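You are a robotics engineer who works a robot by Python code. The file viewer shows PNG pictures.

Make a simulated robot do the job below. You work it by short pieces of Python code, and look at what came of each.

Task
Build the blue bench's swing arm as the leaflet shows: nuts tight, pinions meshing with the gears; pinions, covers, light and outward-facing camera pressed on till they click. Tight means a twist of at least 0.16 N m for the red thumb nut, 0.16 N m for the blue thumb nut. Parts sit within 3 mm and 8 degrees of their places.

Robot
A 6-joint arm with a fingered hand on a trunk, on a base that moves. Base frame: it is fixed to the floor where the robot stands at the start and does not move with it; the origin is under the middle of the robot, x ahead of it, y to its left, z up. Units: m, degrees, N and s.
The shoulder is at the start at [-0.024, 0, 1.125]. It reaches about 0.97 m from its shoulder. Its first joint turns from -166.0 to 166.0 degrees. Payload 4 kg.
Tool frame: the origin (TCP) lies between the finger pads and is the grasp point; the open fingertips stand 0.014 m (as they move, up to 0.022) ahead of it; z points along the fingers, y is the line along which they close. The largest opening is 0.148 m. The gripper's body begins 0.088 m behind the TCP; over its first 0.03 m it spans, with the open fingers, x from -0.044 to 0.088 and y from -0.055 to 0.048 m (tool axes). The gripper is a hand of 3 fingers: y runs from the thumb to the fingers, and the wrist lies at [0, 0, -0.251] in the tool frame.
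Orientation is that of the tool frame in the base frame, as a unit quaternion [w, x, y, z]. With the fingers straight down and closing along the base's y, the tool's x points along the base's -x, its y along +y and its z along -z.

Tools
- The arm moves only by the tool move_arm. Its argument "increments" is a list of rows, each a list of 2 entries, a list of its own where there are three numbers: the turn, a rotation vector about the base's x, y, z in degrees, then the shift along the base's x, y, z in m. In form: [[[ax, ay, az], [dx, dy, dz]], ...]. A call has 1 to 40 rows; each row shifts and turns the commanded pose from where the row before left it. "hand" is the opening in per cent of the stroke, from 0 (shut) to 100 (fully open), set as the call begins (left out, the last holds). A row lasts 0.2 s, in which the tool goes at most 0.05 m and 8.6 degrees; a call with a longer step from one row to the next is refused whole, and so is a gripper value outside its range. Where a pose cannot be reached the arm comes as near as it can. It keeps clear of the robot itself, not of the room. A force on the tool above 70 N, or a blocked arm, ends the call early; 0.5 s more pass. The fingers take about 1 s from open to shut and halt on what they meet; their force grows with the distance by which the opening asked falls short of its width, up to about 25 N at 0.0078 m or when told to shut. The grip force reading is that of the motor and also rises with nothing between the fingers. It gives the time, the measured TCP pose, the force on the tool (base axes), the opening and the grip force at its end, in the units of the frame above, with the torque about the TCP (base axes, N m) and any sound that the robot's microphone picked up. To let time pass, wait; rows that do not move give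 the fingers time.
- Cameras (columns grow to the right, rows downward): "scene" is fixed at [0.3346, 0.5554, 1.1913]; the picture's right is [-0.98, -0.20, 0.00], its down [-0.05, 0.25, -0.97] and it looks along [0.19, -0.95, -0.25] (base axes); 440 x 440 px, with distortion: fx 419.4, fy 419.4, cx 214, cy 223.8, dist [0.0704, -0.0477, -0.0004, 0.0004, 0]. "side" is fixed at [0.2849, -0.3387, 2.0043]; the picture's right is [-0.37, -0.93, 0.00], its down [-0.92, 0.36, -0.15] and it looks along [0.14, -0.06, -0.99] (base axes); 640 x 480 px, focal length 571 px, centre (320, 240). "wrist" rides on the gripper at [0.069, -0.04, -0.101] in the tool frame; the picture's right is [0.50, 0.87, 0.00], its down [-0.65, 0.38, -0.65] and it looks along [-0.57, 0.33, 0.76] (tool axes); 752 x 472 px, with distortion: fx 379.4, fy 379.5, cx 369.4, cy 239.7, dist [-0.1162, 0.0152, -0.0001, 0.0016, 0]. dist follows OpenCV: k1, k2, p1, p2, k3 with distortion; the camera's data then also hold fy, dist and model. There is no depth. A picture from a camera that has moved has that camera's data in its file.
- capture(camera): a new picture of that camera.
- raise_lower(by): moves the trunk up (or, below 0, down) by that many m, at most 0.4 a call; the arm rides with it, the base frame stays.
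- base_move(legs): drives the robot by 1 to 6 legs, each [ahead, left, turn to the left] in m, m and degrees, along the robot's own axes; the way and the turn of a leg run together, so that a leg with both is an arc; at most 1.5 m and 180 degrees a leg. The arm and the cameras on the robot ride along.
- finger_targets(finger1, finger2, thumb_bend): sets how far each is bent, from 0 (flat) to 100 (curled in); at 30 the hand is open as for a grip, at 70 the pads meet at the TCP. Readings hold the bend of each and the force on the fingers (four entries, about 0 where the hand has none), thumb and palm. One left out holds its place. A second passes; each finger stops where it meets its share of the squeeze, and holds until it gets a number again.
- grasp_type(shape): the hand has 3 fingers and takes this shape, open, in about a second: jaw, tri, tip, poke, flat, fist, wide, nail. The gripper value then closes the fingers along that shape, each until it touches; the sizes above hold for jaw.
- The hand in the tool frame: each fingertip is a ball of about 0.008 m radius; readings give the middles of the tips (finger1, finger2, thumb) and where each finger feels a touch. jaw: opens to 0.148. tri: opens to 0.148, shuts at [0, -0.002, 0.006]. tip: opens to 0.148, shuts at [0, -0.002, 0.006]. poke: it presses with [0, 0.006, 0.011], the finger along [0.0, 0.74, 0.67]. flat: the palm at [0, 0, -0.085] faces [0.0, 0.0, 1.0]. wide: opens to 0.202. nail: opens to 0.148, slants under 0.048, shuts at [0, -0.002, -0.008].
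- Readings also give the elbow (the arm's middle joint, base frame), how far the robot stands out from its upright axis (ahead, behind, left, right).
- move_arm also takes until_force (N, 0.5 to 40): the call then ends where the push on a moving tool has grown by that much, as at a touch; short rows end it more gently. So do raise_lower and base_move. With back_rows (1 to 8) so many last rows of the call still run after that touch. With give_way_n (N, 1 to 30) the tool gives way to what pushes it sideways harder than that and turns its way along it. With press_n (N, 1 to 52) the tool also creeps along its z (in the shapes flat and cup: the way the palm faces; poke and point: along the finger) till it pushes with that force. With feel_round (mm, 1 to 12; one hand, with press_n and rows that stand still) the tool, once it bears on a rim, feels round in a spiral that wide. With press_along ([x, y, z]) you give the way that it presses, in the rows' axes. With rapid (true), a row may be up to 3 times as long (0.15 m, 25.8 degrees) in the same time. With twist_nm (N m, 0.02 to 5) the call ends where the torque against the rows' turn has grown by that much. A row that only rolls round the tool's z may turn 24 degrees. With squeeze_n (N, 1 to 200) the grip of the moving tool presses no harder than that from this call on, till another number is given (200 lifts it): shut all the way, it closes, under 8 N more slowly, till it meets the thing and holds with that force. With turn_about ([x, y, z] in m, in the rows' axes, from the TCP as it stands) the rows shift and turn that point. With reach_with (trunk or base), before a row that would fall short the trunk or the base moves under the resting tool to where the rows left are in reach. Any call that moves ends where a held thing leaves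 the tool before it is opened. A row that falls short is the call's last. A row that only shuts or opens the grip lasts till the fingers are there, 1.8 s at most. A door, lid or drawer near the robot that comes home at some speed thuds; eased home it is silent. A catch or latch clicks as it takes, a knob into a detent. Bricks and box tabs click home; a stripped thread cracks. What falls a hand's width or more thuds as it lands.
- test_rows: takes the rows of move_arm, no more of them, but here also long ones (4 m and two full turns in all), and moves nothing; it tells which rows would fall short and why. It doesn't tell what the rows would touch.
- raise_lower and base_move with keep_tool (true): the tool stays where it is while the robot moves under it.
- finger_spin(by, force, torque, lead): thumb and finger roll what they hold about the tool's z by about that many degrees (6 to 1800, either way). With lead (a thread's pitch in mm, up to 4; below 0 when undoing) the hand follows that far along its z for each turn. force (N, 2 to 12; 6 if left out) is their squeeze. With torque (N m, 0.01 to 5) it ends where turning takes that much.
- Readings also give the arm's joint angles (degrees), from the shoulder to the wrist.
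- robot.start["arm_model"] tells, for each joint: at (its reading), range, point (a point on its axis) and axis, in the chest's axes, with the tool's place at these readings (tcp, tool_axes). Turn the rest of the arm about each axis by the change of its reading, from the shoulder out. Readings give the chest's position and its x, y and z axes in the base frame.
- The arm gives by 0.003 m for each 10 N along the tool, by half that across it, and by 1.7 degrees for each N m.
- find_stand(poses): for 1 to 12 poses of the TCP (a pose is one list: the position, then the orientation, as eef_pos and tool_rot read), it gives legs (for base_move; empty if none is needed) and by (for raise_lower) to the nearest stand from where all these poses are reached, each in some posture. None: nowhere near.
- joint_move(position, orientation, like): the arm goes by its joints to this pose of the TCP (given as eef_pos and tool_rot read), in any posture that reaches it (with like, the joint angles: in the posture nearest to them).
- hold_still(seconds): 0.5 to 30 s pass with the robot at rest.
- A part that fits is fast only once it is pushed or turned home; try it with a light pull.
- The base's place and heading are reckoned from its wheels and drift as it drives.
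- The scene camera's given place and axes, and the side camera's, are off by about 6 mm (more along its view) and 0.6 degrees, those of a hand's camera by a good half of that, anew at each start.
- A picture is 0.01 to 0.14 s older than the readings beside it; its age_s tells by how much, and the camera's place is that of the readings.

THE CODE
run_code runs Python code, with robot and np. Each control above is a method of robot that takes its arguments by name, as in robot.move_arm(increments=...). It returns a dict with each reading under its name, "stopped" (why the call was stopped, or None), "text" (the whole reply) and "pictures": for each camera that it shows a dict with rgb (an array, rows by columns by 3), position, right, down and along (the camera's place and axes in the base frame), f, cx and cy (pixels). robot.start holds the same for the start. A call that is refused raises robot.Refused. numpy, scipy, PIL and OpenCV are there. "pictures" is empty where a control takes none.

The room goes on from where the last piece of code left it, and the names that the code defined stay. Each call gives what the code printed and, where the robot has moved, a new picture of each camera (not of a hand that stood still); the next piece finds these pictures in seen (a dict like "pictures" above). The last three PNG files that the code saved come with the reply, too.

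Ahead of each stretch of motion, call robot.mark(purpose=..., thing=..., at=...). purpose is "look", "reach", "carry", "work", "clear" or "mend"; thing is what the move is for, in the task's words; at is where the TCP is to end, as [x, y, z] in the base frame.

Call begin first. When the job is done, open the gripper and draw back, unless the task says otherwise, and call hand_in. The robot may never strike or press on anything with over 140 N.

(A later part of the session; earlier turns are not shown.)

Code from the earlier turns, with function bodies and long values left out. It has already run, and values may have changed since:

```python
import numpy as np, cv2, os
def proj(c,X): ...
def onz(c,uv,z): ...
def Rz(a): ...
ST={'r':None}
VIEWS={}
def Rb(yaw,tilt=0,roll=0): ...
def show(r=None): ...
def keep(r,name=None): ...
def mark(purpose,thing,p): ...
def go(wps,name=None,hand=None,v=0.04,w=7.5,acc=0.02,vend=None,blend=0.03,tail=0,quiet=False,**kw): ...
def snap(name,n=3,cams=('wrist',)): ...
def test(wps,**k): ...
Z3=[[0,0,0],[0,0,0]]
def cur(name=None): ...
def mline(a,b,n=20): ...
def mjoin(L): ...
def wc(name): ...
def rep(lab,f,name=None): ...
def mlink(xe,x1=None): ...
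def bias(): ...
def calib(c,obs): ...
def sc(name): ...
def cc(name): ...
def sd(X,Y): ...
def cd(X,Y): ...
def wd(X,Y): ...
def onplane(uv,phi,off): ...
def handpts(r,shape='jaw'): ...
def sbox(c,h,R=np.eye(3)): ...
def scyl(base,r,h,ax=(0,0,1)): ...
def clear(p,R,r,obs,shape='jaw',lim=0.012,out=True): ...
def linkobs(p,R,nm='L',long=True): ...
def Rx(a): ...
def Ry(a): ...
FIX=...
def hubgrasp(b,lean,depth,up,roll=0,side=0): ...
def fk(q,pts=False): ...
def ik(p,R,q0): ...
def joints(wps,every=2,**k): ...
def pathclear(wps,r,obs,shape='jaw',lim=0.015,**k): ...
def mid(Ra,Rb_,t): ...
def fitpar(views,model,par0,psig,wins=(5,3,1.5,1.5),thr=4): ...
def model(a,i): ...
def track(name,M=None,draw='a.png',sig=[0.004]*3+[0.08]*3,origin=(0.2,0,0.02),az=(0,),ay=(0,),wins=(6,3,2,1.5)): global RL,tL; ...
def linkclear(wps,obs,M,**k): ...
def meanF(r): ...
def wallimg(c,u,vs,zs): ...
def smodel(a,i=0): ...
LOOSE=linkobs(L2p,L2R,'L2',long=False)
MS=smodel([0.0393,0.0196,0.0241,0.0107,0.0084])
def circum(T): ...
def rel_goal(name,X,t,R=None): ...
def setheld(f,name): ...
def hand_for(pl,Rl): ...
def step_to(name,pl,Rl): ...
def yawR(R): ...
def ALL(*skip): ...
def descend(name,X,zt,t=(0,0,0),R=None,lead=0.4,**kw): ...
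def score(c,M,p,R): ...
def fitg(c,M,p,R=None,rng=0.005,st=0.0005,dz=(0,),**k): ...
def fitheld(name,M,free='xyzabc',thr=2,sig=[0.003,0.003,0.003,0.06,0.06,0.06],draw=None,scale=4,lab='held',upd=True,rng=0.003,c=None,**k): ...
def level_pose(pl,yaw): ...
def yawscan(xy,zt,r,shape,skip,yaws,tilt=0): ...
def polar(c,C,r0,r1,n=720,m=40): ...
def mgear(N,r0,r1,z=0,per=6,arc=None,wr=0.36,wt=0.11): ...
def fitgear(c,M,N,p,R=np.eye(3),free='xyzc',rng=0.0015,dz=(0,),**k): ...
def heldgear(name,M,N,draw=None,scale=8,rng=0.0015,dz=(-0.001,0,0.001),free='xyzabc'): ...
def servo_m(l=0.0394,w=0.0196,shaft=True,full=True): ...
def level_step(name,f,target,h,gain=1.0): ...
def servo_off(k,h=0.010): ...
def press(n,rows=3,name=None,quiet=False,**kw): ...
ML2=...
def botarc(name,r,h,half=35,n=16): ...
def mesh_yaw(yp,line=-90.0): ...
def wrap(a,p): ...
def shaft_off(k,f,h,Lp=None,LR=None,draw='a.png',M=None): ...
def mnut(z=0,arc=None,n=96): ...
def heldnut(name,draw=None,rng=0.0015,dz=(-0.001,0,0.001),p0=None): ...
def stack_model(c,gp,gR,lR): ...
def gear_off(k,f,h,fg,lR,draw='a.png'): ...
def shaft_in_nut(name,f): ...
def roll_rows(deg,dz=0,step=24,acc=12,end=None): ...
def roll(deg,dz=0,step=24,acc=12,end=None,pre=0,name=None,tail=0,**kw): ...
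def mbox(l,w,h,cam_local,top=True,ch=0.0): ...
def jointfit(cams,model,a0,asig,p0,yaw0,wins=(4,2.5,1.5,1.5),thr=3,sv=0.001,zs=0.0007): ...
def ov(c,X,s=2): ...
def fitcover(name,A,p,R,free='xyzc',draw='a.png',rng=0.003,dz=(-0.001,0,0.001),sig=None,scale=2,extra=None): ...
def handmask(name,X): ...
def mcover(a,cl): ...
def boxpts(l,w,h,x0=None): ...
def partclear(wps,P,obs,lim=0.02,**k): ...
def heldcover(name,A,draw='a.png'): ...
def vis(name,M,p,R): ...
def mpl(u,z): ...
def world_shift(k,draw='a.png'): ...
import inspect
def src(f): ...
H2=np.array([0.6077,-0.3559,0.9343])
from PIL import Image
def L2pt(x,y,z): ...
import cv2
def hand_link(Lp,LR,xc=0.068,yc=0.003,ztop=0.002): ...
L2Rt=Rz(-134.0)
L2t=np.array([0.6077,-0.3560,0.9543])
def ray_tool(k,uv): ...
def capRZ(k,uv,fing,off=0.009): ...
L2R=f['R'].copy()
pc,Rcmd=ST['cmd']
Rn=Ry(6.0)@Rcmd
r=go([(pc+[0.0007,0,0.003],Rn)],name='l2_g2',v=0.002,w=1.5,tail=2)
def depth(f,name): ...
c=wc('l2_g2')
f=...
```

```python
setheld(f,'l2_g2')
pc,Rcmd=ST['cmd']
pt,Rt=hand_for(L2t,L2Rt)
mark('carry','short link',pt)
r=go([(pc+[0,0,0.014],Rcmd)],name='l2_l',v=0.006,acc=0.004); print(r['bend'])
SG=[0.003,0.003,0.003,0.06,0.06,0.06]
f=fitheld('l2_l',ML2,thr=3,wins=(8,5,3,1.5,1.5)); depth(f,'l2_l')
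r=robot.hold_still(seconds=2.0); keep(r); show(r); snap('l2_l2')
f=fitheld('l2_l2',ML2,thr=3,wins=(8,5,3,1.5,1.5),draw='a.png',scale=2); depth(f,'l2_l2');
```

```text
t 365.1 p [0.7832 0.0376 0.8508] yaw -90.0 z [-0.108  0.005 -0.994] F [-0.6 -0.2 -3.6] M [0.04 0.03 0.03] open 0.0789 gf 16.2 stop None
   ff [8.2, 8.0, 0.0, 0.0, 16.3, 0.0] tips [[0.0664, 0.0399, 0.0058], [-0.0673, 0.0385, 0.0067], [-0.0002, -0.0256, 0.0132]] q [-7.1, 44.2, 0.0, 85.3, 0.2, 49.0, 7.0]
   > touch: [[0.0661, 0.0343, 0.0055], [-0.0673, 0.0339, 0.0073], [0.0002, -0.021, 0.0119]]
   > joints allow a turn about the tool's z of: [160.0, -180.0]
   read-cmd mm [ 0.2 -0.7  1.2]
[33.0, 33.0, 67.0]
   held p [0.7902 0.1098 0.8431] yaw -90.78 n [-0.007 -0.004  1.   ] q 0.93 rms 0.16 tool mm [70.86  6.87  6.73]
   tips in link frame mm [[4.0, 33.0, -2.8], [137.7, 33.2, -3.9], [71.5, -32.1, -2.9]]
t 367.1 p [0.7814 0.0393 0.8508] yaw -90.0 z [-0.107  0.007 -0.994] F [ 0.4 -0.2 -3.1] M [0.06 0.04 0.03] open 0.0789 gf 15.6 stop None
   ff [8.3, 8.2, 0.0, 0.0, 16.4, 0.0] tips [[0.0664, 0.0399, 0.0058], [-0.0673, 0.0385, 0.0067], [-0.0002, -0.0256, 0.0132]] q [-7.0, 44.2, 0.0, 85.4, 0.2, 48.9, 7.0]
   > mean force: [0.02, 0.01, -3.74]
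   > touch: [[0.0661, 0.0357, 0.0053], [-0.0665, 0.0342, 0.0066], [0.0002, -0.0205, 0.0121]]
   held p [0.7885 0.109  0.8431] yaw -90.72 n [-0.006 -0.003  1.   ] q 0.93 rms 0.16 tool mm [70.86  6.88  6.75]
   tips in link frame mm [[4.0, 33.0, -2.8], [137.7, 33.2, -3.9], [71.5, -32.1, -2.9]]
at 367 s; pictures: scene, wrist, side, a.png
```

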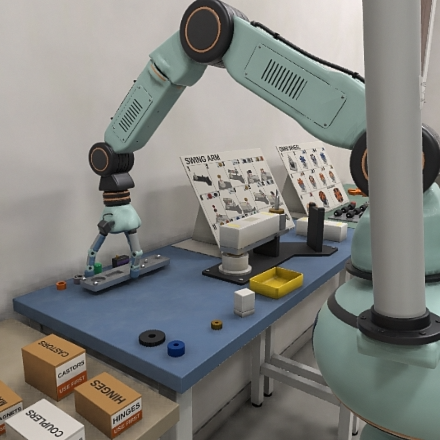

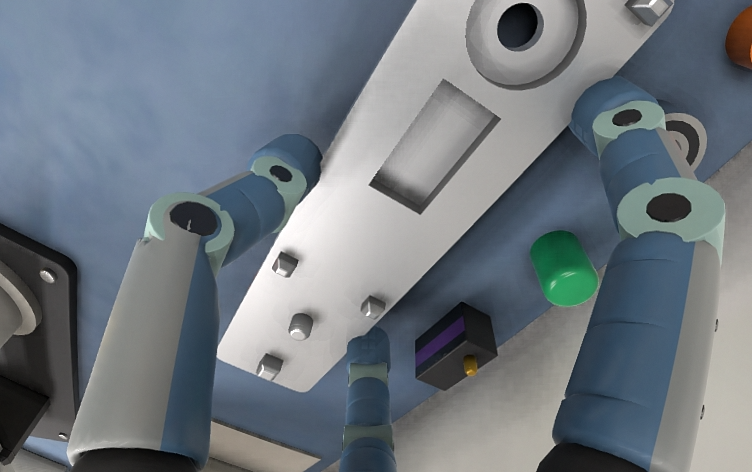

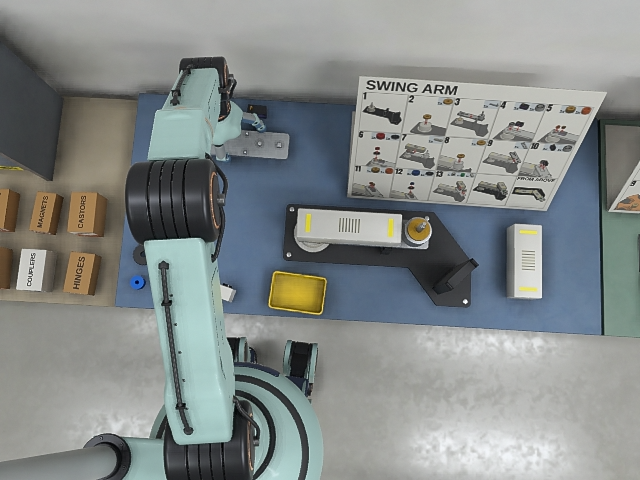

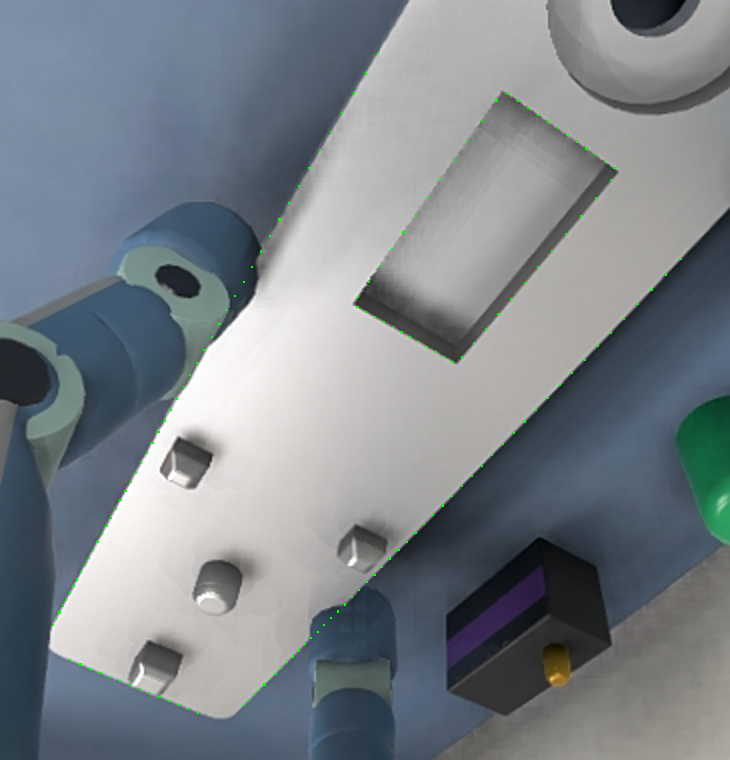

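```python
def LW(p,yaw): return hand_for(np.array(p),Rz(yaw))
wps=[LW((0.785,0.108,0.885),-91),LW((0.745,0.05,0.975),-97),LW((0.655,-0.13,1.04),-117),LW((0.612,-0.335,1.038),-133),LW((0.6077,-0.356,1.031),-134.0),LW((0.6077,-0.356,1.021),-134.0)]
P=boxpts(0.23,0.056,0.012,-0.03); print(P.min(0),P.max(0))
obs=ALL('L2plate')
pathclear(wps,0.076,obs,lim=0.03)
partclear(wps,P,obs,lim=0.03)
test(wps)
```

```text
[-0.03  -0.028  0.   ] [0.2   0.028 0.012]
   path bench f2tip 10.9 [0.783 0.038 0.85 ]
   path brg1 f1tip 14.1 [0.783 0.038 0.85 ]
   path servo2 f2dist 19.1 [0.783 0.038 0.85 ]
   path L1thr f1tip 26.5 [ 0.555 -0.403  1.028]
   part bench 21.9 [0.783 0.038 0.85 ]
   part L1thr 23.3 [ 0.555 -0.403  1.028]
   part brg1 26.9 [0.783 0.038 0.85 ]
18 every row is in reach
fingertips at the last pose, as now bent (base frame): [[0.408, -0.611, 1.018], [0.284, -0.66, 1.019], [0.322, -0.574, 1.019]]
at 367 s; pictures: scene, wrist, side
```

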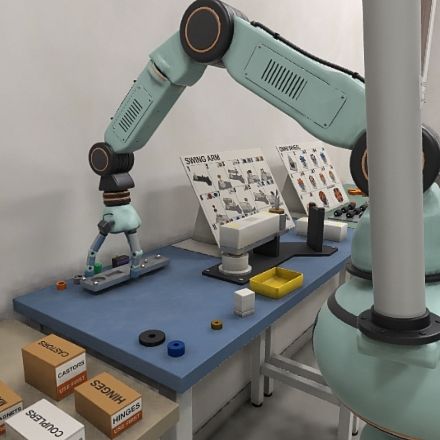

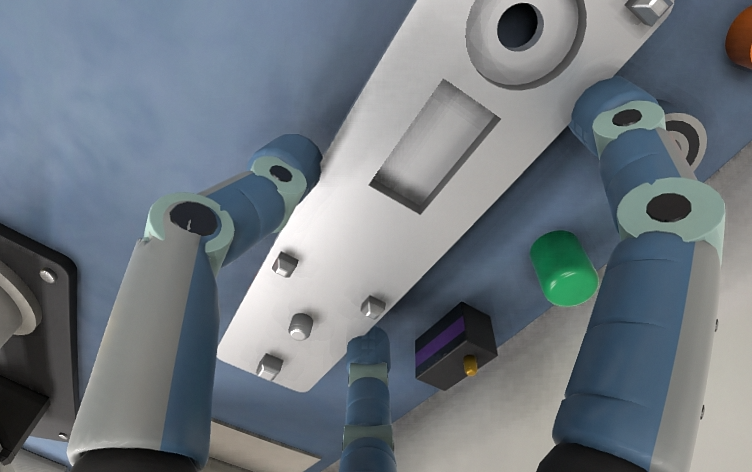

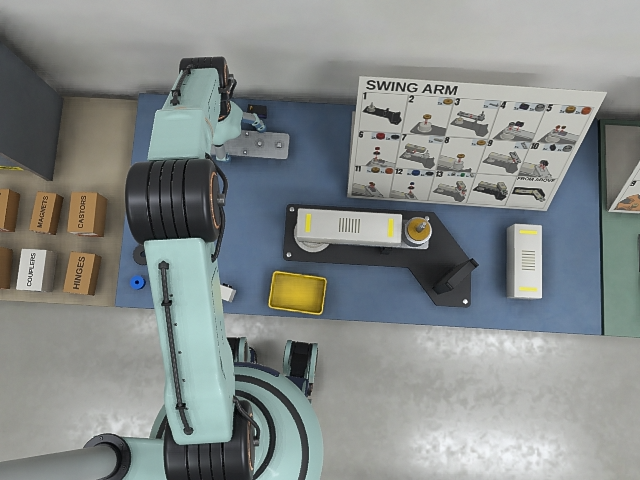

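```python
r=go(wps,name='l2_h',v=0.032,acc=0.008); print(r['bend'])
f=fitheld('l2_h',ML2,thr=3,wins=(8,5,3,1.5,1.5),draw='a.png',scale=2); depth(f,'l2_h');
```

```text
t 372.2 p [ 0.5553 -0.404   1.029 ] yaw -132.9 z [-0.084  0.078 -0.993] F [-0.1  1.  -3.4] M [ 0.06 -0.01  0.01] open 0.0782 gf 16.3 stop None
   ff [7.9, 8.1, 0.0, 0.1, 16.1, 0.0] tips [[0.0649, 0.0399, 0.0055], [-0.0652, 0.0387, 0.0066], [-0.0002, -0.0256, 0.0132]] q [50.5, 23.1, 0.0, 95.7, 5.6, 63.0, -10.3]
   > touch: [[0.0647, 0.0358, 0.0066], [-0.066, 0.0332, 0.0075], [0.0004, -0.021, 0.0123]]
   > joints allow a turn about the tool's z of: [180.0, -160.0]
   read-cmd mm [ 0.6 -0.6  0.7]
[33.0, 33.0, 67.0]
   held p [ 0.6099 -0.3571  1.0195] yaw -133.83 n [-0.001  0.004  1.   ] q 0.88 rms 0.20 tool mm [70.82  7.01  7.03]
   tips in link frame mm [[5.5, 32.9, -2.4], [135.6, 33.4, -3.4], [71.5, -32.1, -2.4]]
at 372 s; pictures: scene, wrist, side, a.png
```

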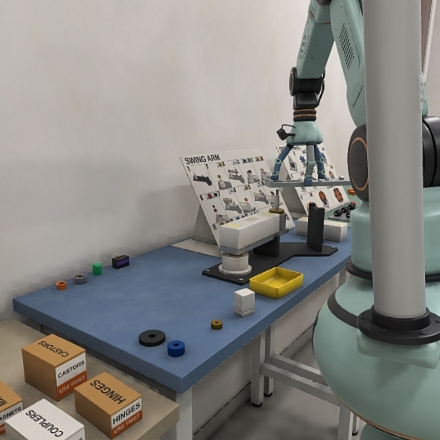

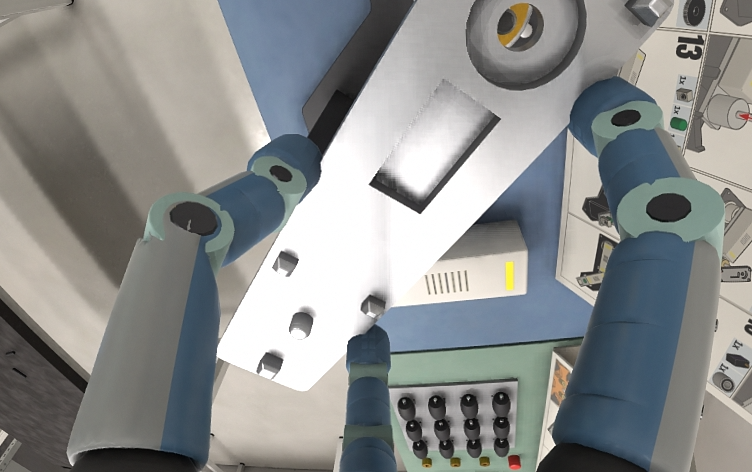

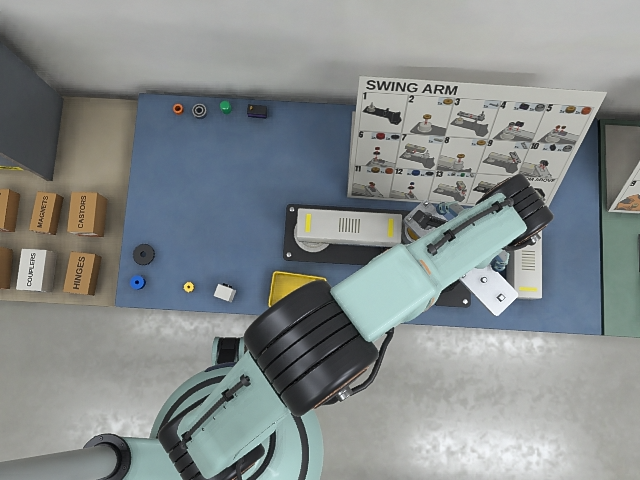

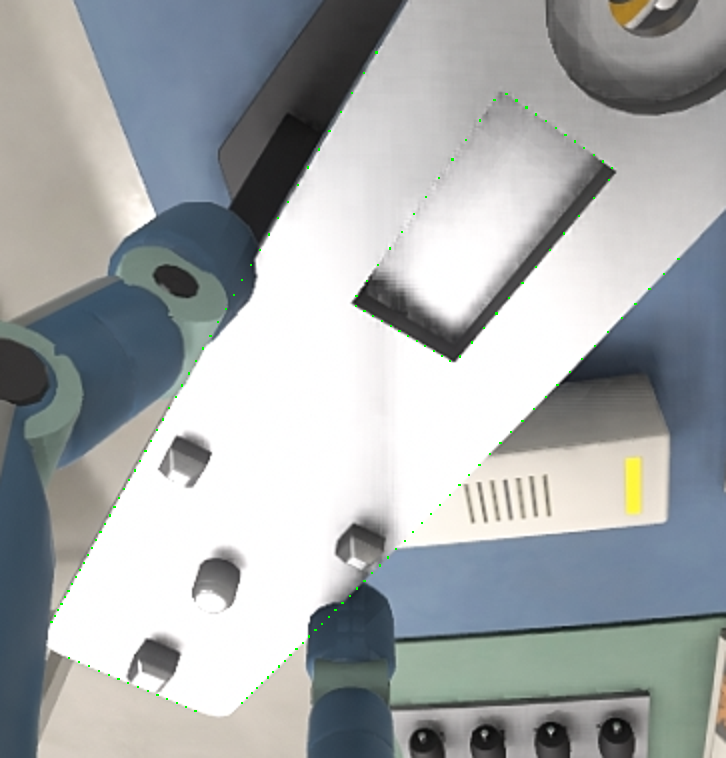

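```python
def holeview(k,f,ax,ztop=0.999,name='a.png',x0=465,y0=0,w=100,h=70,s=10):
    c=wc(k); im=cv2.resize(c['rgb'][y0:y0+h,x0:x0+w],None,fx=s,fy=s,interpolation=cv2.INTER_CUBIC).copy()
    th=np.radians(np.arange(0,360,15)); U=np.c_[np.cos(th),np.sin(th),0*th]
    def dots(P,col):
        for X in P:
            q=(np.array(proj(c,X)).ravel()[:2]-[x0,y0]+0.5)*s; cv2.circle(im,(int(q[0]),int(q[1])),2,col,-1)
    dots(f['p']+(U*0.0063+[0,0,-0.006])@f['R'].T,(0,255,0)); dots(f['p']+(U*0.0063+[0,0,-0.012])@f['R'].T,(0,255,255))
    dots(np.array([ax[0],ax[1],ztop])+U*0.003,(255,0,0)); dots(np.array([ax[0],ax[1],0.9423])+U*0.021,(255,0,255))
    Image.fromarray(im).save(name)
holeview('l2_h',f,H2)
```

```text
at 372 s; pictures: a.png
```

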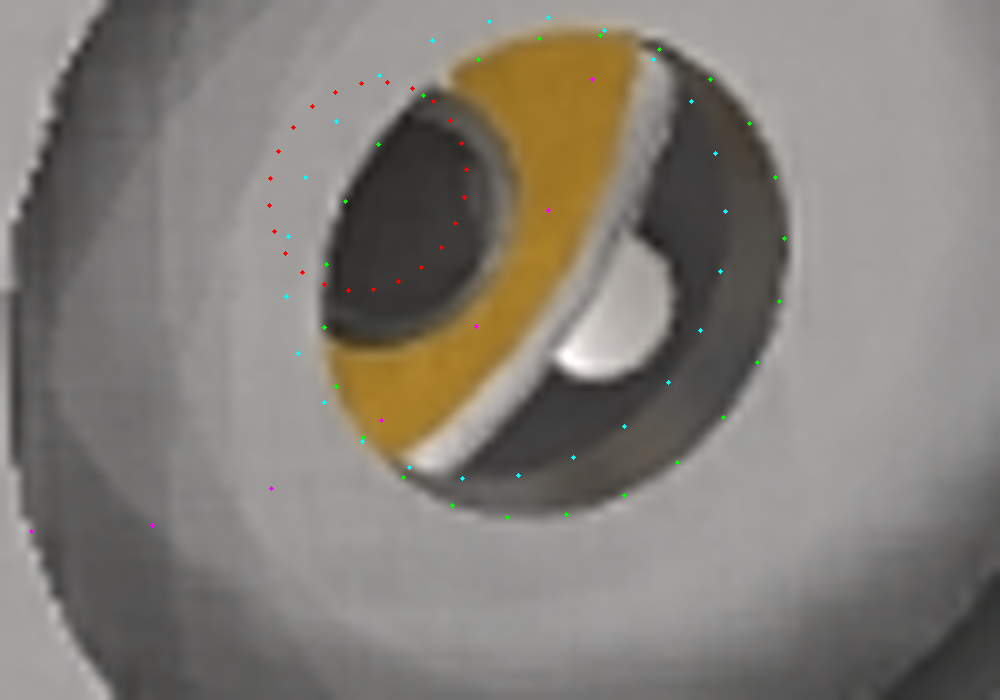

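```python
from scipy.optimize import least_squares
def fitc(k,P,z,r,x0=465,y0=0,s=10,c0=None):
    X=np.array([np.array(onz(wc(k),np.array(q)/s-0.5+[x0,y0],z)).ravel() for q in P])
    if r is None:
        o=least_squares(lambda a:(np.hypot(X[:,0]-a[0],X[:,1]-a[1])-a[2])*1e3,[H2[0],H2[1],0.003]); return o.x
    o=least_squares(lambda a:(np.hypot(X[:,0]-a[0],X[:,1]-a[1])-r)*1e3,H2[:2] if c0 is None else c0); return o.x
for z in (0.998,1.0):
    print(z,'top',fitc('l2_h',[(428,112),(470,140),(492,190),(488,240),(455,290),(400,322),(350,320)],z,None),'outer',fitc('l2_h',[(450,82),(500,125),(518,190),(505,260),(455,320),(390,348),(335,342)],z-0.001,0.004))
print('washer',fitc('l2_h',[(640,45),(618,170),(560,290),(480,390),(405,455)],0.9423,0.021))
print('hole',fitc('l2_h',[(560,28),(660,42),(755,120),(790,240),(765,365),(680,465),(540,518),(400,470),(325,345),(328,235),(380,130),(470,60)],f['p'][2]-0.006,None), f['p'])
```

```text
0.998 top [ 0.6085 -0.357   0.0031] outer [ 0.6087 -0.3571]
1.0 top [ 0.6081 -0.3567  0.0031] outer [ 0.6082 -0.3567]
washer [ 0.6094 -0.3572]
hole [ 0.61   -0.357   0.0064] [ 0.6099 -0.3571  1.0195]
at 372 s; pictures: none, as the robot has not moved
```

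```python
tgt=f['p']+[-0.0014,0.0,0]
p1,R1=step_to('l2_h',tgt+[0,0,-0.004],Rz(-133.95))
p2=p1+[0,0,-0.0495]
r=go([(p1,R1),(p2,R1)],name='l2_i',until_force=3,v=0.01,acc=0.004); print(r['bend'])
f=fitheld('l2_i',ML2,thr=3,wins=(8,5,3,1.5,1.5),draw='a.png',scale=2); depth(f,'l2_i');
```

```text
t 375.0 p [ 0.5537 -0.4034  0.9754] yaw -133.6 z [-0.083  0.081 -0.993] F [-0.1 -0.5 -4.4] M [ 0.04 -0.04 -0.04] open 0.0782 gf 16.0 stop None
   ff [8.1, 8.1, 0.1, 0.1, 16.3, 0.1] tips [[0.0649, 0.0399, 0.0055], [-0.0652, 0.0387, 0.0066], [-0.0002, -0.0256, 0.0132]] q [50.2, 27.1, 0.0, 99.0, 6.2, 55.8, -10.4]
   > touch: [[0.0649, 0.0349, 0.0078], [-0.0658, 0.032, 0.0068], [0.0003, -0.021, 0.0118]]
   > joints allow a turn about the tool's z of: [180.0, -160.0]
   read-cmd mm [ 0.5 -0.   0.7]
[33.0, 33.0, 67.0]
   held p [ 0.6073 -0.3562  0.9677] yaw -134.38 n [-0.002  0.001  1.   ] q 0.90 rms 0.21 tool mm [70.83  7.04  7.07]
   tips in link frame mm [[5.5, 32.9, -2.3], [135.6, 33.4, -3.3], [71.5, -32.1, -2.3]]
at 375 s; pictures: scene, wrist, side, a.png
```

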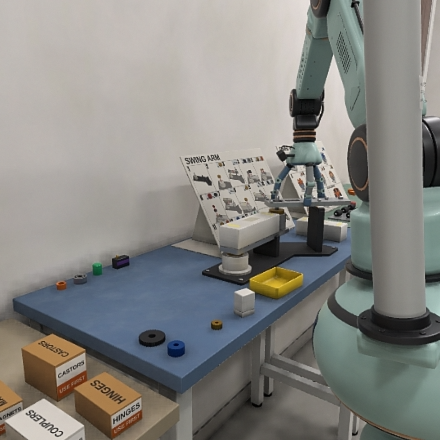

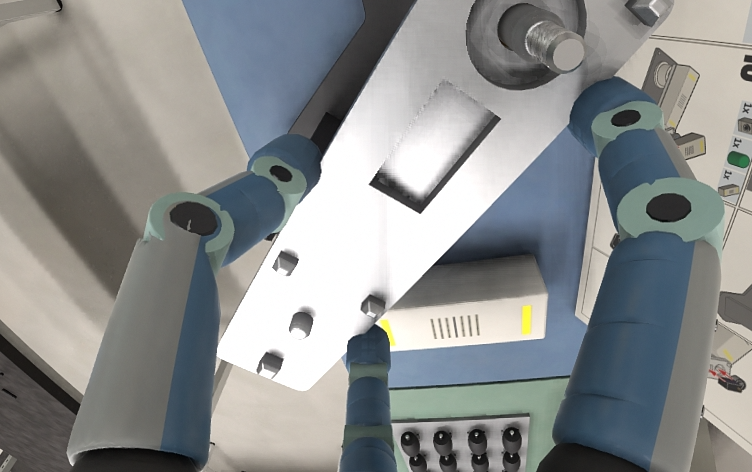

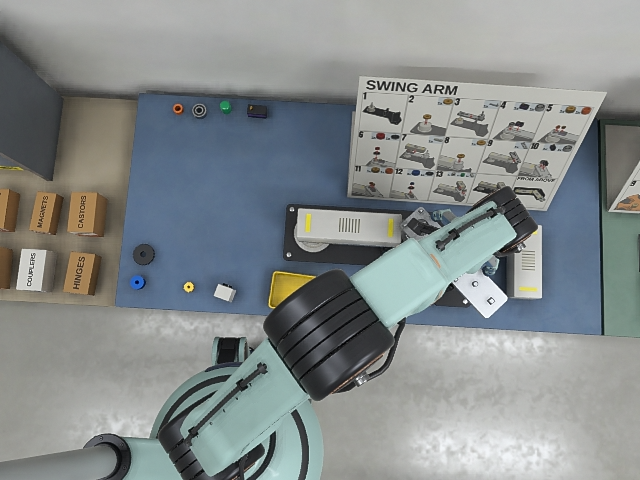

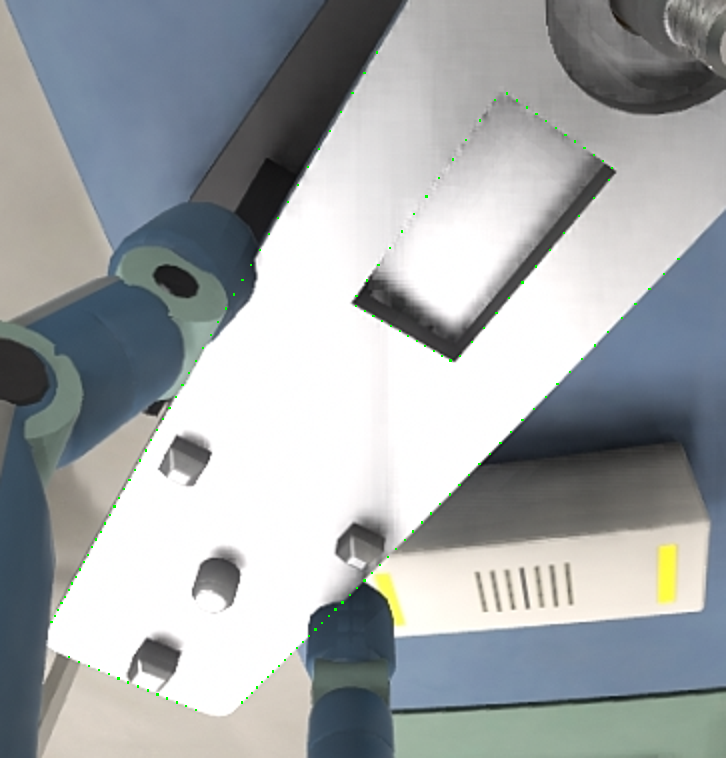

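```python
p1,R1=step_to('l2_i',f['p']+[0.0002,0,-0.003],Rz(-134.1))
p2=p1+[0,0,-0.014]
r=go([(p1,R1),(p2,R1)],name='l2_s',until_force=5,v=0.003,acc=0.003); print(r['bend'])
f=fitheld('l2_s',ML2,thr=3,wins=(8,5,3,1.5,1.5),draw='a.png',scale=2); depth(f,'l2_s');
```

```text
t 376.9 p [ 0.555  -0.4047  0.9627] yaw -133.0 z [-0.083  0.078 -0.993] F [ 0.7 -0.4 -2.3] M [-0.01 -0.03 -0.04] open 0.0782 gf 16.2 stop stopped in row 7: the force on the tool changed by as much as was asked; the commanded pose now lies on the row's line, as far along as the tool got
   ff [8.1, 8.0, 0.0, 0.0, 16.3, 0.1] tips [[0.0649, 0.0399, 0.0055], [-0.0661, 0.0372, 0.0058], [-0.0002, -0.0256, 0.0132]] q [50.0, 28.2, 0.0, 99.3, 6.3, 54.2, -10.9]
   > touch: [[0.0647, 0.035, 0.0069], [-0.066, 0.0338, 0.0067], [0.0001, -0.0226, 0.0118]]
   > joints allow a turn about the tool's z of: [180.0, -160.0]
   > stopped in row 7: the force on the tool changed by as much as was asked; the commanded pose now lies on the row's line, as far along as the tool got
   read-cmd mm [0. 0. 0.]
[33.0, 33.0, 67.0]
   held p [ 0.6075 -0.3565  0.9547] yaw -133.85 n [-0.005  0.008  1.   ] q 0.88 rms 0.19 tool mm [70.81  6.92  7.19]
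   tips in link frame mm [[5.4, 33.0, -2.4], [136.4, 32.2, -2.8], [71.5, -32.0, -2.2]]
at 377 s; pictures: scene, wrist, side, a.png
```

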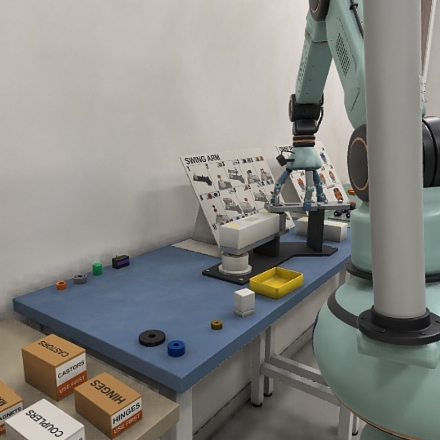

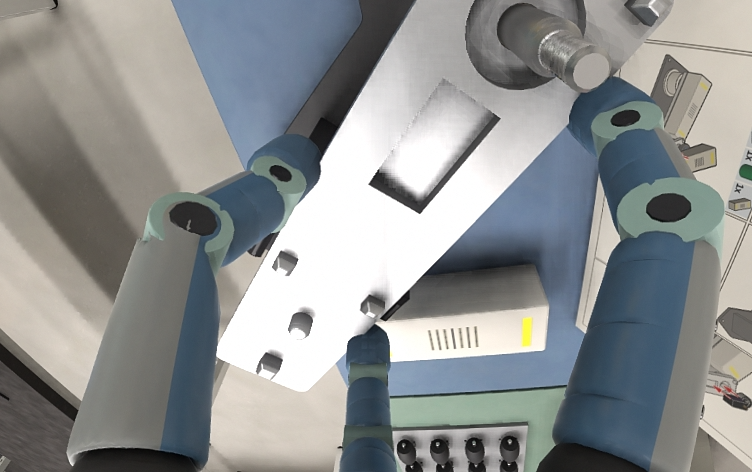

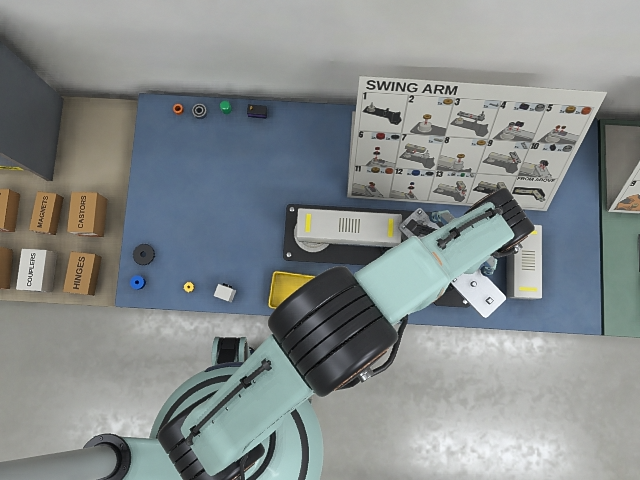

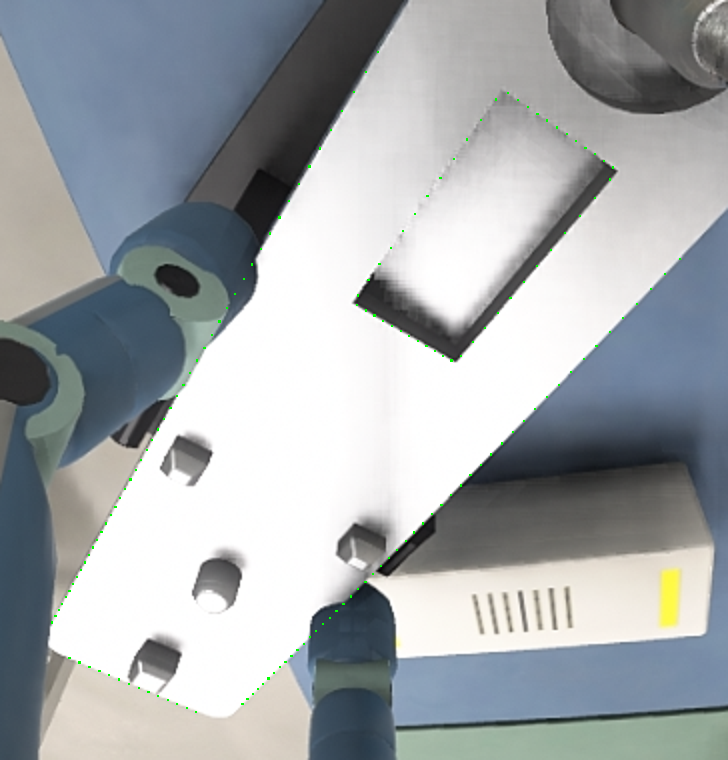

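```python
L2s=f['p'].copy(); L2s[2]=0.9543; L2sR=Rz(-134.0)
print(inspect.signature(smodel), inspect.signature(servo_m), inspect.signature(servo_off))
print(MS[0].min(0),MS[0].max(0),MS[0].shape)
print(servo_off.__doc__, smodel.__doc__, servo_m.__doc__)
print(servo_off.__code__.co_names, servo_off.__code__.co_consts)
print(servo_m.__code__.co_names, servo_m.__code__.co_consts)
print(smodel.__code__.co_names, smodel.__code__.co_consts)
ims=[]
for k in ['l2_hov','l2_dn','l2_l2']:
    q=np.array(proj(wc(k),np.array([0.86,-0.02,0.835]))).ravel().astype(int)
    im=(255*(wc(k)['rgb'][q[1]-60:q[1]+60,q[0]-60:q[0]+60]/255.)**0.6).astype(np.uint8)
    ims.append(cv2.resize(im,None,fx=4,fy=4,interpolation=cv2.INTER_CUBIC))
Image.fromarray(np.hstack(ims)).save('a.png')
```

```text
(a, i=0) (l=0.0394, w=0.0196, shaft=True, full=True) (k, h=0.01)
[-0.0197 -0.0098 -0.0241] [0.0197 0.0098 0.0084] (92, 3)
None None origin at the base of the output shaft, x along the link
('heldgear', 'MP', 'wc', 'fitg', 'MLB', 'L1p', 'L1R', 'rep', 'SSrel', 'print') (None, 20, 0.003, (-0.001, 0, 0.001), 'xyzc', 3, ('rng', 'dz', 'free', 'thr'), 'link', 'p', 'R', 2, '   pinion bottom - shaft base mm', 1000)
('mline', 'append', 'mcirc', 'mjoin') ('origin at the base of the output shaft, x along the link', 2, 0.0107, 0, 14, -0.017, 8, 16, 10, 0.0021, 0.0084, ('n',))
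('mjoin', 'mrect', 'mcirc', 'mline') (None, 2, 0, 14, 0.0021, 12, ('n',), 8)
at 377 s; pictures: a.png
```

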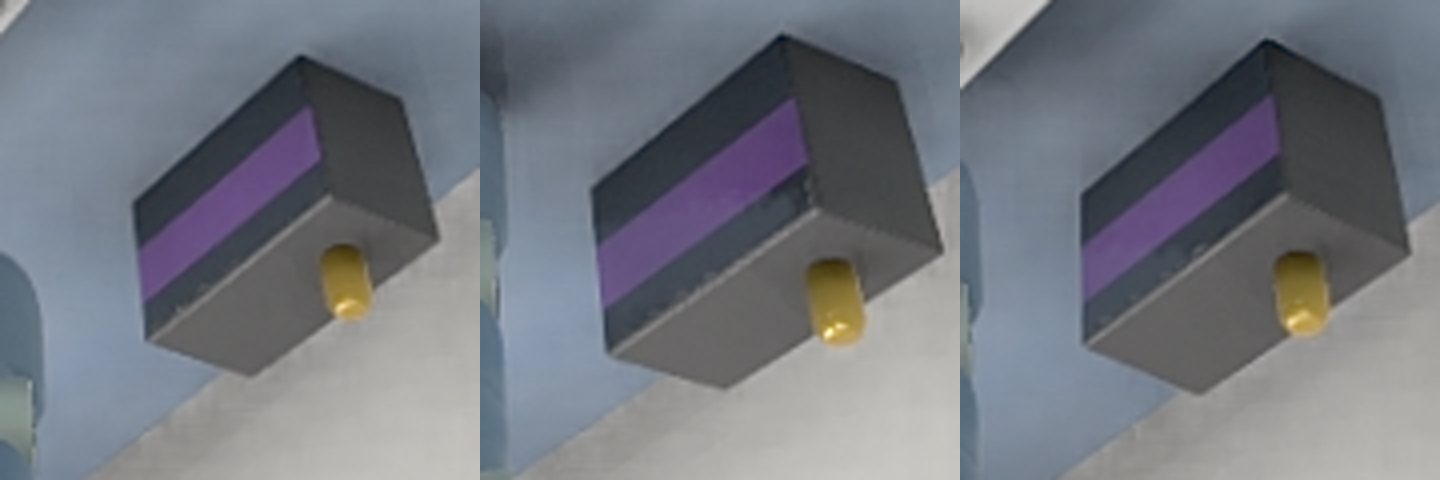

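```python
def mbox(l,w,h,p,R,c,n=12,top=True,bottom=True,trim=0.12):
    "edges of a box (origin: middle of the top face) that camera c sees"
    C=R.T@(np.array(c['position'])-p); hx,hy=l/2,w/2
    see={('x',1):C[0]>hx,('x',-1):C[0]<-hx,('y',1):C[1]>hy,('y',-1):C[1]<-hy}
    L_=[]
    def ln(a,b):
        a=np.array(a,float); b=np.array(b,float); L_.append(mline(a+(b-a)*trim,b-(b-a)*trim,n))
    for s in (1,-1):
        if top: ln((s*hx,-hy,0),(s*hx,hy,0)); ln((-hx,s*hy,0),(hx,s*hy,0))
        if bottom and see[('x',s)]: ln((s*hx,-hy,-h),(s*hx,hy,-h))
        if bottom and see[('y',s)]: ln((-hx,s*hy,-h),(hx,s*hy,-h))
        for t in (1,-1):
            if see[('x',s)] or see[('y',t)]: ln((s*hx,t*hy,0),(s*hx,t*hy,-h))
    return mjoin(L_)
print(wc('l2_dn').keys())
S2p=np.array([0.860,-0.020,0.8445]); S2R=Rz(-90)
ims=[]
for k in ['l2_hov','l2_dn','l2_l2']:
    c=wc(k); fs=fitg(c,mbox(0.0394,0.0196,0.0241,S2p,S2R,c),S2p,S2R,rng=0.005,dz=(-0.001,0,0.001),free='xyzc',thr=2,draw='a.png',scale=4); rep(k,fs)
    ims.append(np.array(Image.open('a.png').convert('RGB').resize((450,450))))
Image.fromarray(np.hstack(ims)).save('a.png')
# wall foot and bench back edge
print(FIX['wall'].__closure__ and [x.cell_contents for x in FIX['wall'].__closure__])
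```

```text
dict_keys(['position', 'right', 'down', 'along', 'f', 'cx', 'cy', 'fy', 'dist', 'model', 'age_s', 'rgb'])
   l2_hov p [ 0.8642 -0.0173  0.8437] yaw -91.17 n [0. 0. 1.] q 0.93 rms 0.20
   l2_dn p [ 0.863  -0.0174  0.8444] yaw -91.23 n [0. 0. 1.] q 0.90 rms 0.27
   l2_l2 p [ 0.8633 -0.0177  0.8436] yaw -91.23 n [0. 0. 1.] q 0.94 rms 0.22
[array([[1., 0., 0.],
       [0., 1., 0.],
       [0., 0., 1.]]), array([1.011, 0.   , 1.   ]), array([0.1, 2. , 1. ])]
at 377 s; pictures: a.png
```

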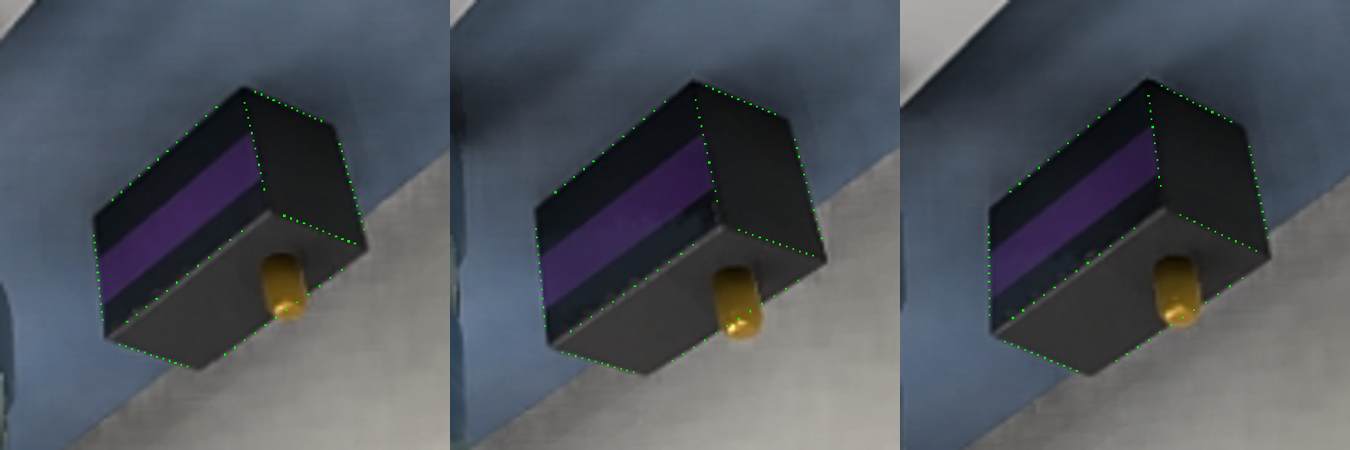

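```python
S2p=np.array([0.8635,-0.0175,0.8441]); S2R=Rz(-91.2)
LOOSE.pop('L2plate',None)
print(Rb(-90,10))
for tilt in (4,8,10,12,14):
    R=Rb(-91.2,tilt); 
    p=S2p+[0,0,-0.009]-R@np.array([0,-0.0085,0.006])
    print(tilt,np.round(p,4),end=' '); clear(p,R,0.0285,ALL('servo2'),lim=0.02)
print(test([(p+[-0.1,0,0.1],R),(p,R)]))
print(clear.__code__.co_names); 
for k in ['v2','v3','v4','v5','v6','v7']:
    p_,R_=cur(k); print(k,np.round(p_,4),np.round(R_[:,2],3),round(yawR(R_),1))
```

```text
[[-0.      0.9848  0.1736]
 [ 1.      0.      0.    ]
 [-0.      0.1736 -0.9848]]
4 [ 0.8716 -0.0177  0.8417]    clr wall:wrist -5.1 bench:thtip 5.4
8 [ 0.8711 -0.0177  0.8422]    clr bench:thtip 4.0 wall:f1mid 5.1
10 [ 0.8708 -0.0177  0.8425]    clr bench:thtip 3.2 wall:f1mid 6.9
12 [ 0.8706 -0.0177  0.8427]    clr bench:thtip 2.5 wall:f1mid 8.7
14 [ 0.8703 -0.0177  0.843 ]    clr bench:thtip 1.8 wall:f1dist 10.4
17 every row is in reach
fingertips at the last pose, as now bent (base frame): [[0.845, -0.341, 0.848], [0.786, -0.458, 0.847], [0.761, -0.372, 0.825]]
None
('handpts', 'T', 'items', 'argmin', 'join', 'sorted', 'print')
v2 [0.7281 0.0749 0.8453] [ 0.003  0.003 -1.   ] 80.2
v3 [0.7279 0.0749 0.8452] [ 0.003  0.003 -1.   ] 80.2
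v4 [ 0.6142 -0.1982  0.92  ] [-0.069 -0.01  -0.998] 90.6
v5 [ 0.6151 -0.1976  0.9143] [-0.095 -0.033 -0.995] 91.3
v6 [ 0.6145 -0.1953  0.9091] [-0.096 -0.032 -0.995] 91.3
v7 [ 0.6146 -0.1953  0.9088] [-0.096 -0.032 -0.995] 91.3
at 377 s; pictures: scene, wrist, side
```

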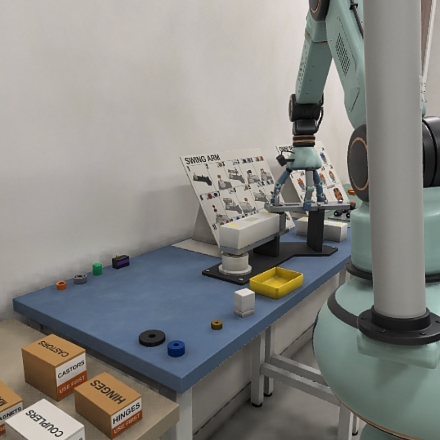

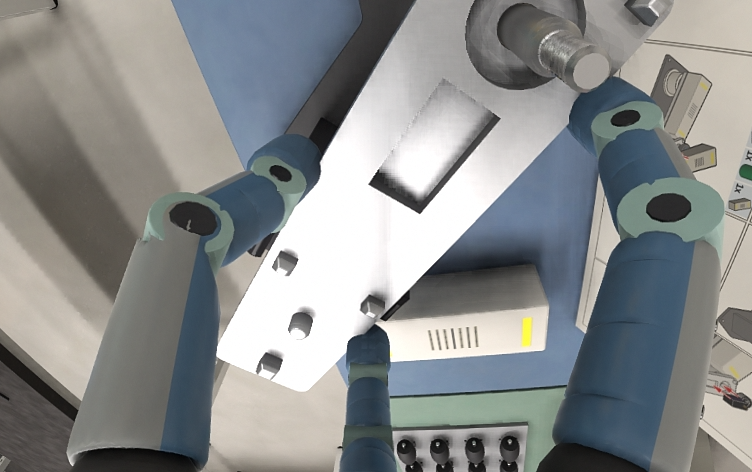

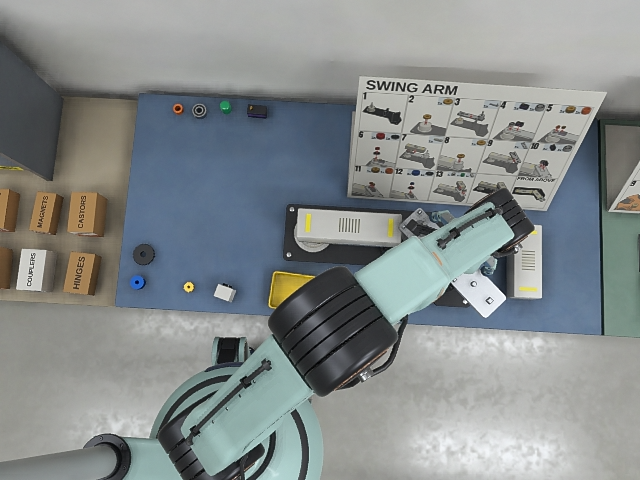

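```python
FIX['L2plate']=sbox(L2s+L2sR@np.array([0.085,0,-0.006]),[0.115,0.028,0.006],L2sR)
FIX['L2studs']=sbox(L2s+L2sR@np.array([0.145,0,0.004]),[0.04,0.024,0.004],L2sR)
LOOSE['servo2']=sbox(S2p-[0,0,0.012],[0.0197,0.0098,0.012],S2R)
def hand_servo(Sp,SR,tilt=6.5,yc=-0.0058,d=0.0088):
    R=Rb(yawR(SR),tilt); return Sp+[0,0,-d]-R@np.array([0,yc,0.006]),R
pg,Rg=hand_servo(S2p,S2R); print(pg)
clear(pg,Rg,0.0285,ALL(),lim=0.02)
pc,Rcmd=ST['cmd']
wpsA=[(pc+[0,0,0.035],Rcmd),(pc+[0.002,0.004,0.07],Rb(-131,3))]
wpsB=[(np.array([0.63,-0.26,1.04]),Rb(-116,3)),(np.array([0.79,-0.06,0.97]),Rb(-96,6)),(pg+[-0.008,0,0.065],Rg),(pg+[-0.004,0,0.030],Rg)]
pathclear(wpsA,0.082,ALL(),lim=0.02)
print('B'); pathclear(wpsA+wpsB,0.045,ALL('L2plate','L2studs','sup2','lip2a','lip2b'),lim=0.02); test(wpsA+wpsB+[(pg,Rg)])
```

```text
[ 0.8686 -0.0176  0.8419]
   clr servo2:f1tip 3.4 bench:thtip 4.4 wall:f1mid 6.4 light:f1dist 19.5
   path L2plate f1tip -1.5 [ 0.555 -0.405  0.963]
   path L2studs f2dist 4.1 [ 0.555 -0.405  0.963]
   path wash2 f1tip 8.8 [ 0.555 -0.405  0.963]
   path lip2b f2dist 9.4 [ 0.555 -0.405  0.963]
   path L1hub f1tip 11.7 [ 0.555 -0.405  0.963]
   path sup2 f2tip 12.5 [ 0.555 -0.405  0.963]
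B
   path wall f1mid 6.8 [ 0.865 -0.018  0.872]
   path wash2 f1tip 10.6 [ 0.555 -0.405  0.963]
   path L1hub f1tip 13.4 [ 0.555 -0.405  0.963]
   path L1sh f1dist 17.1 [ 0.555 -0.405  0.963]
   path L1thr f1dist 18.9 [ 0.555 -0.405  0.992]
20 every row is in reach
fingertips at the last pose, as now bent (base frame): [[0.844, -0.34, 0.841], [0.785, -0.457, 0.841], [0.758, -0.37, 0.827]]
at 377 s; pictures: scene, wrist, side
```

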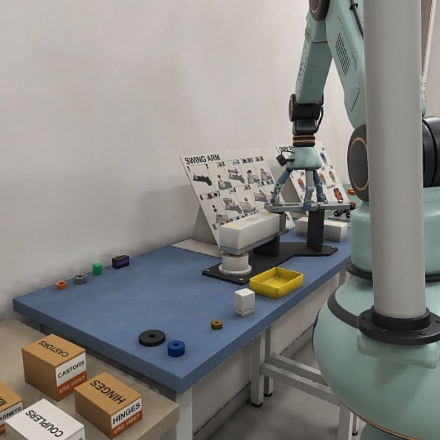

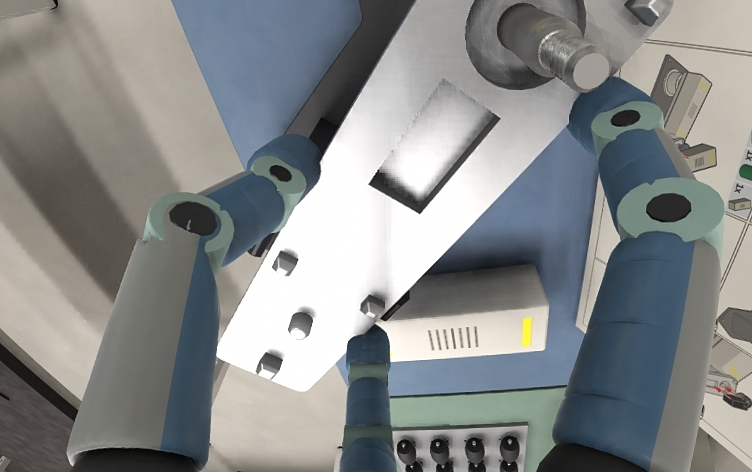

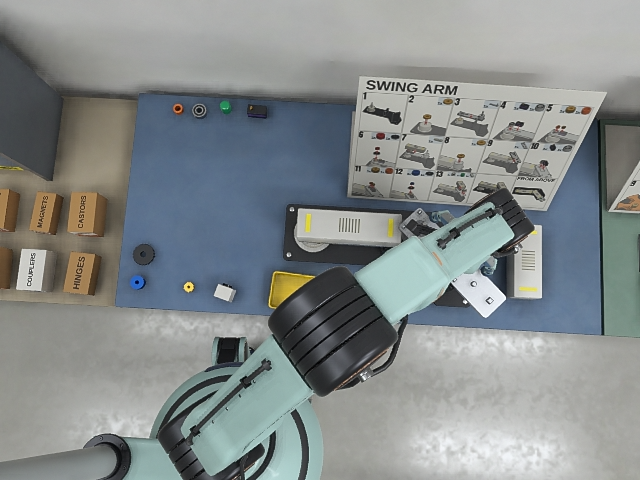

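```python
mark('clear','short link',wpsA[-1][0])
r=robot.move_arm(increments=[Z3],hand=100); keep(r); show(r); print(r['shape'])
yv=Rcmd[:,1]*[1,1,0]
wpsA=[(pc+0.005*yv+[0,0,0.002],Rcmd),(pc+0.006*yv+[0,0,0.035],Rcmd),(pc+0.004*yv+[0.002,0.004,0.07],Rb(-131,3))]
r=go(wpsA,name='l2_up',v=0.03,acc=0.006,blend=0.004)
c=wc('l2_up'); f=fitg(c,ML2,L2s,L2sR,rng=0.003,dz=(-0.001,0,0.001),free='xyzabc',sig=SG,thr=3,draw='a.png',scale=2); rep('link2',f)
```

```text
t 377.6 p [ 0.5547 -0.4049  0.9626] yaw -133.0 z [-0.086  0.078 -0.993] F [ 0.6 -0.7  0.2] M [-0.02 -0.01 -0.02] open 0.0726 gf 0.0 stop None
   ff [0.3, 0.2, 0.0, 0.0, 0.1, 0.1] tips [[0.0673, 0.0419, 0.0065], [-0.0693, 0.0417, 0.0054], [-0.0001, -0.0302, 0.0127]] q [50.0, 28.2, 0.0, 99.4, 6.2, 54.2, -10.9]
   > mean force: [0.52, 0.08, -0.9]
   > touch: [[0.0677, 0.0351, 0.0046], -, -]
   > joints allow a turn about the tool's z of: [180.0, -160.0]
jaw
t 379.8 p [ 0.5578 -0.4032  1.0345] yaw -130.8 z [ 0.052 -0.003 -0.999] F [ 0.2  0.1 -0.2] M [-0.01 -0.    0.  ] open 0.1472 gf 0.1 stop None
   ff [0.1, 0.0, 0.1, 0.0, 0.0, 0.1] tips [[0.0709, 0.0413, 0.0068], [-0.0707, 0.0412, 0.0052], [-0.0003, -0.0816, 0.006]] q [51.9, 17.9, 0.0, 103.3, 10.4, 52.6, -16.9]
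   > joints allow a turn about the tool's z of: [190.0, -150.0]
   read-cmd mm [-2.1  0.2  1.8]
   link2 p [ 0.6073 -0.3575  0.9552] yaw -133.87 n [-0.01   0.017  1.   ] q 0.98 rms 0.16
at 380 s; pictures: scene, wrist, side, a.png
```

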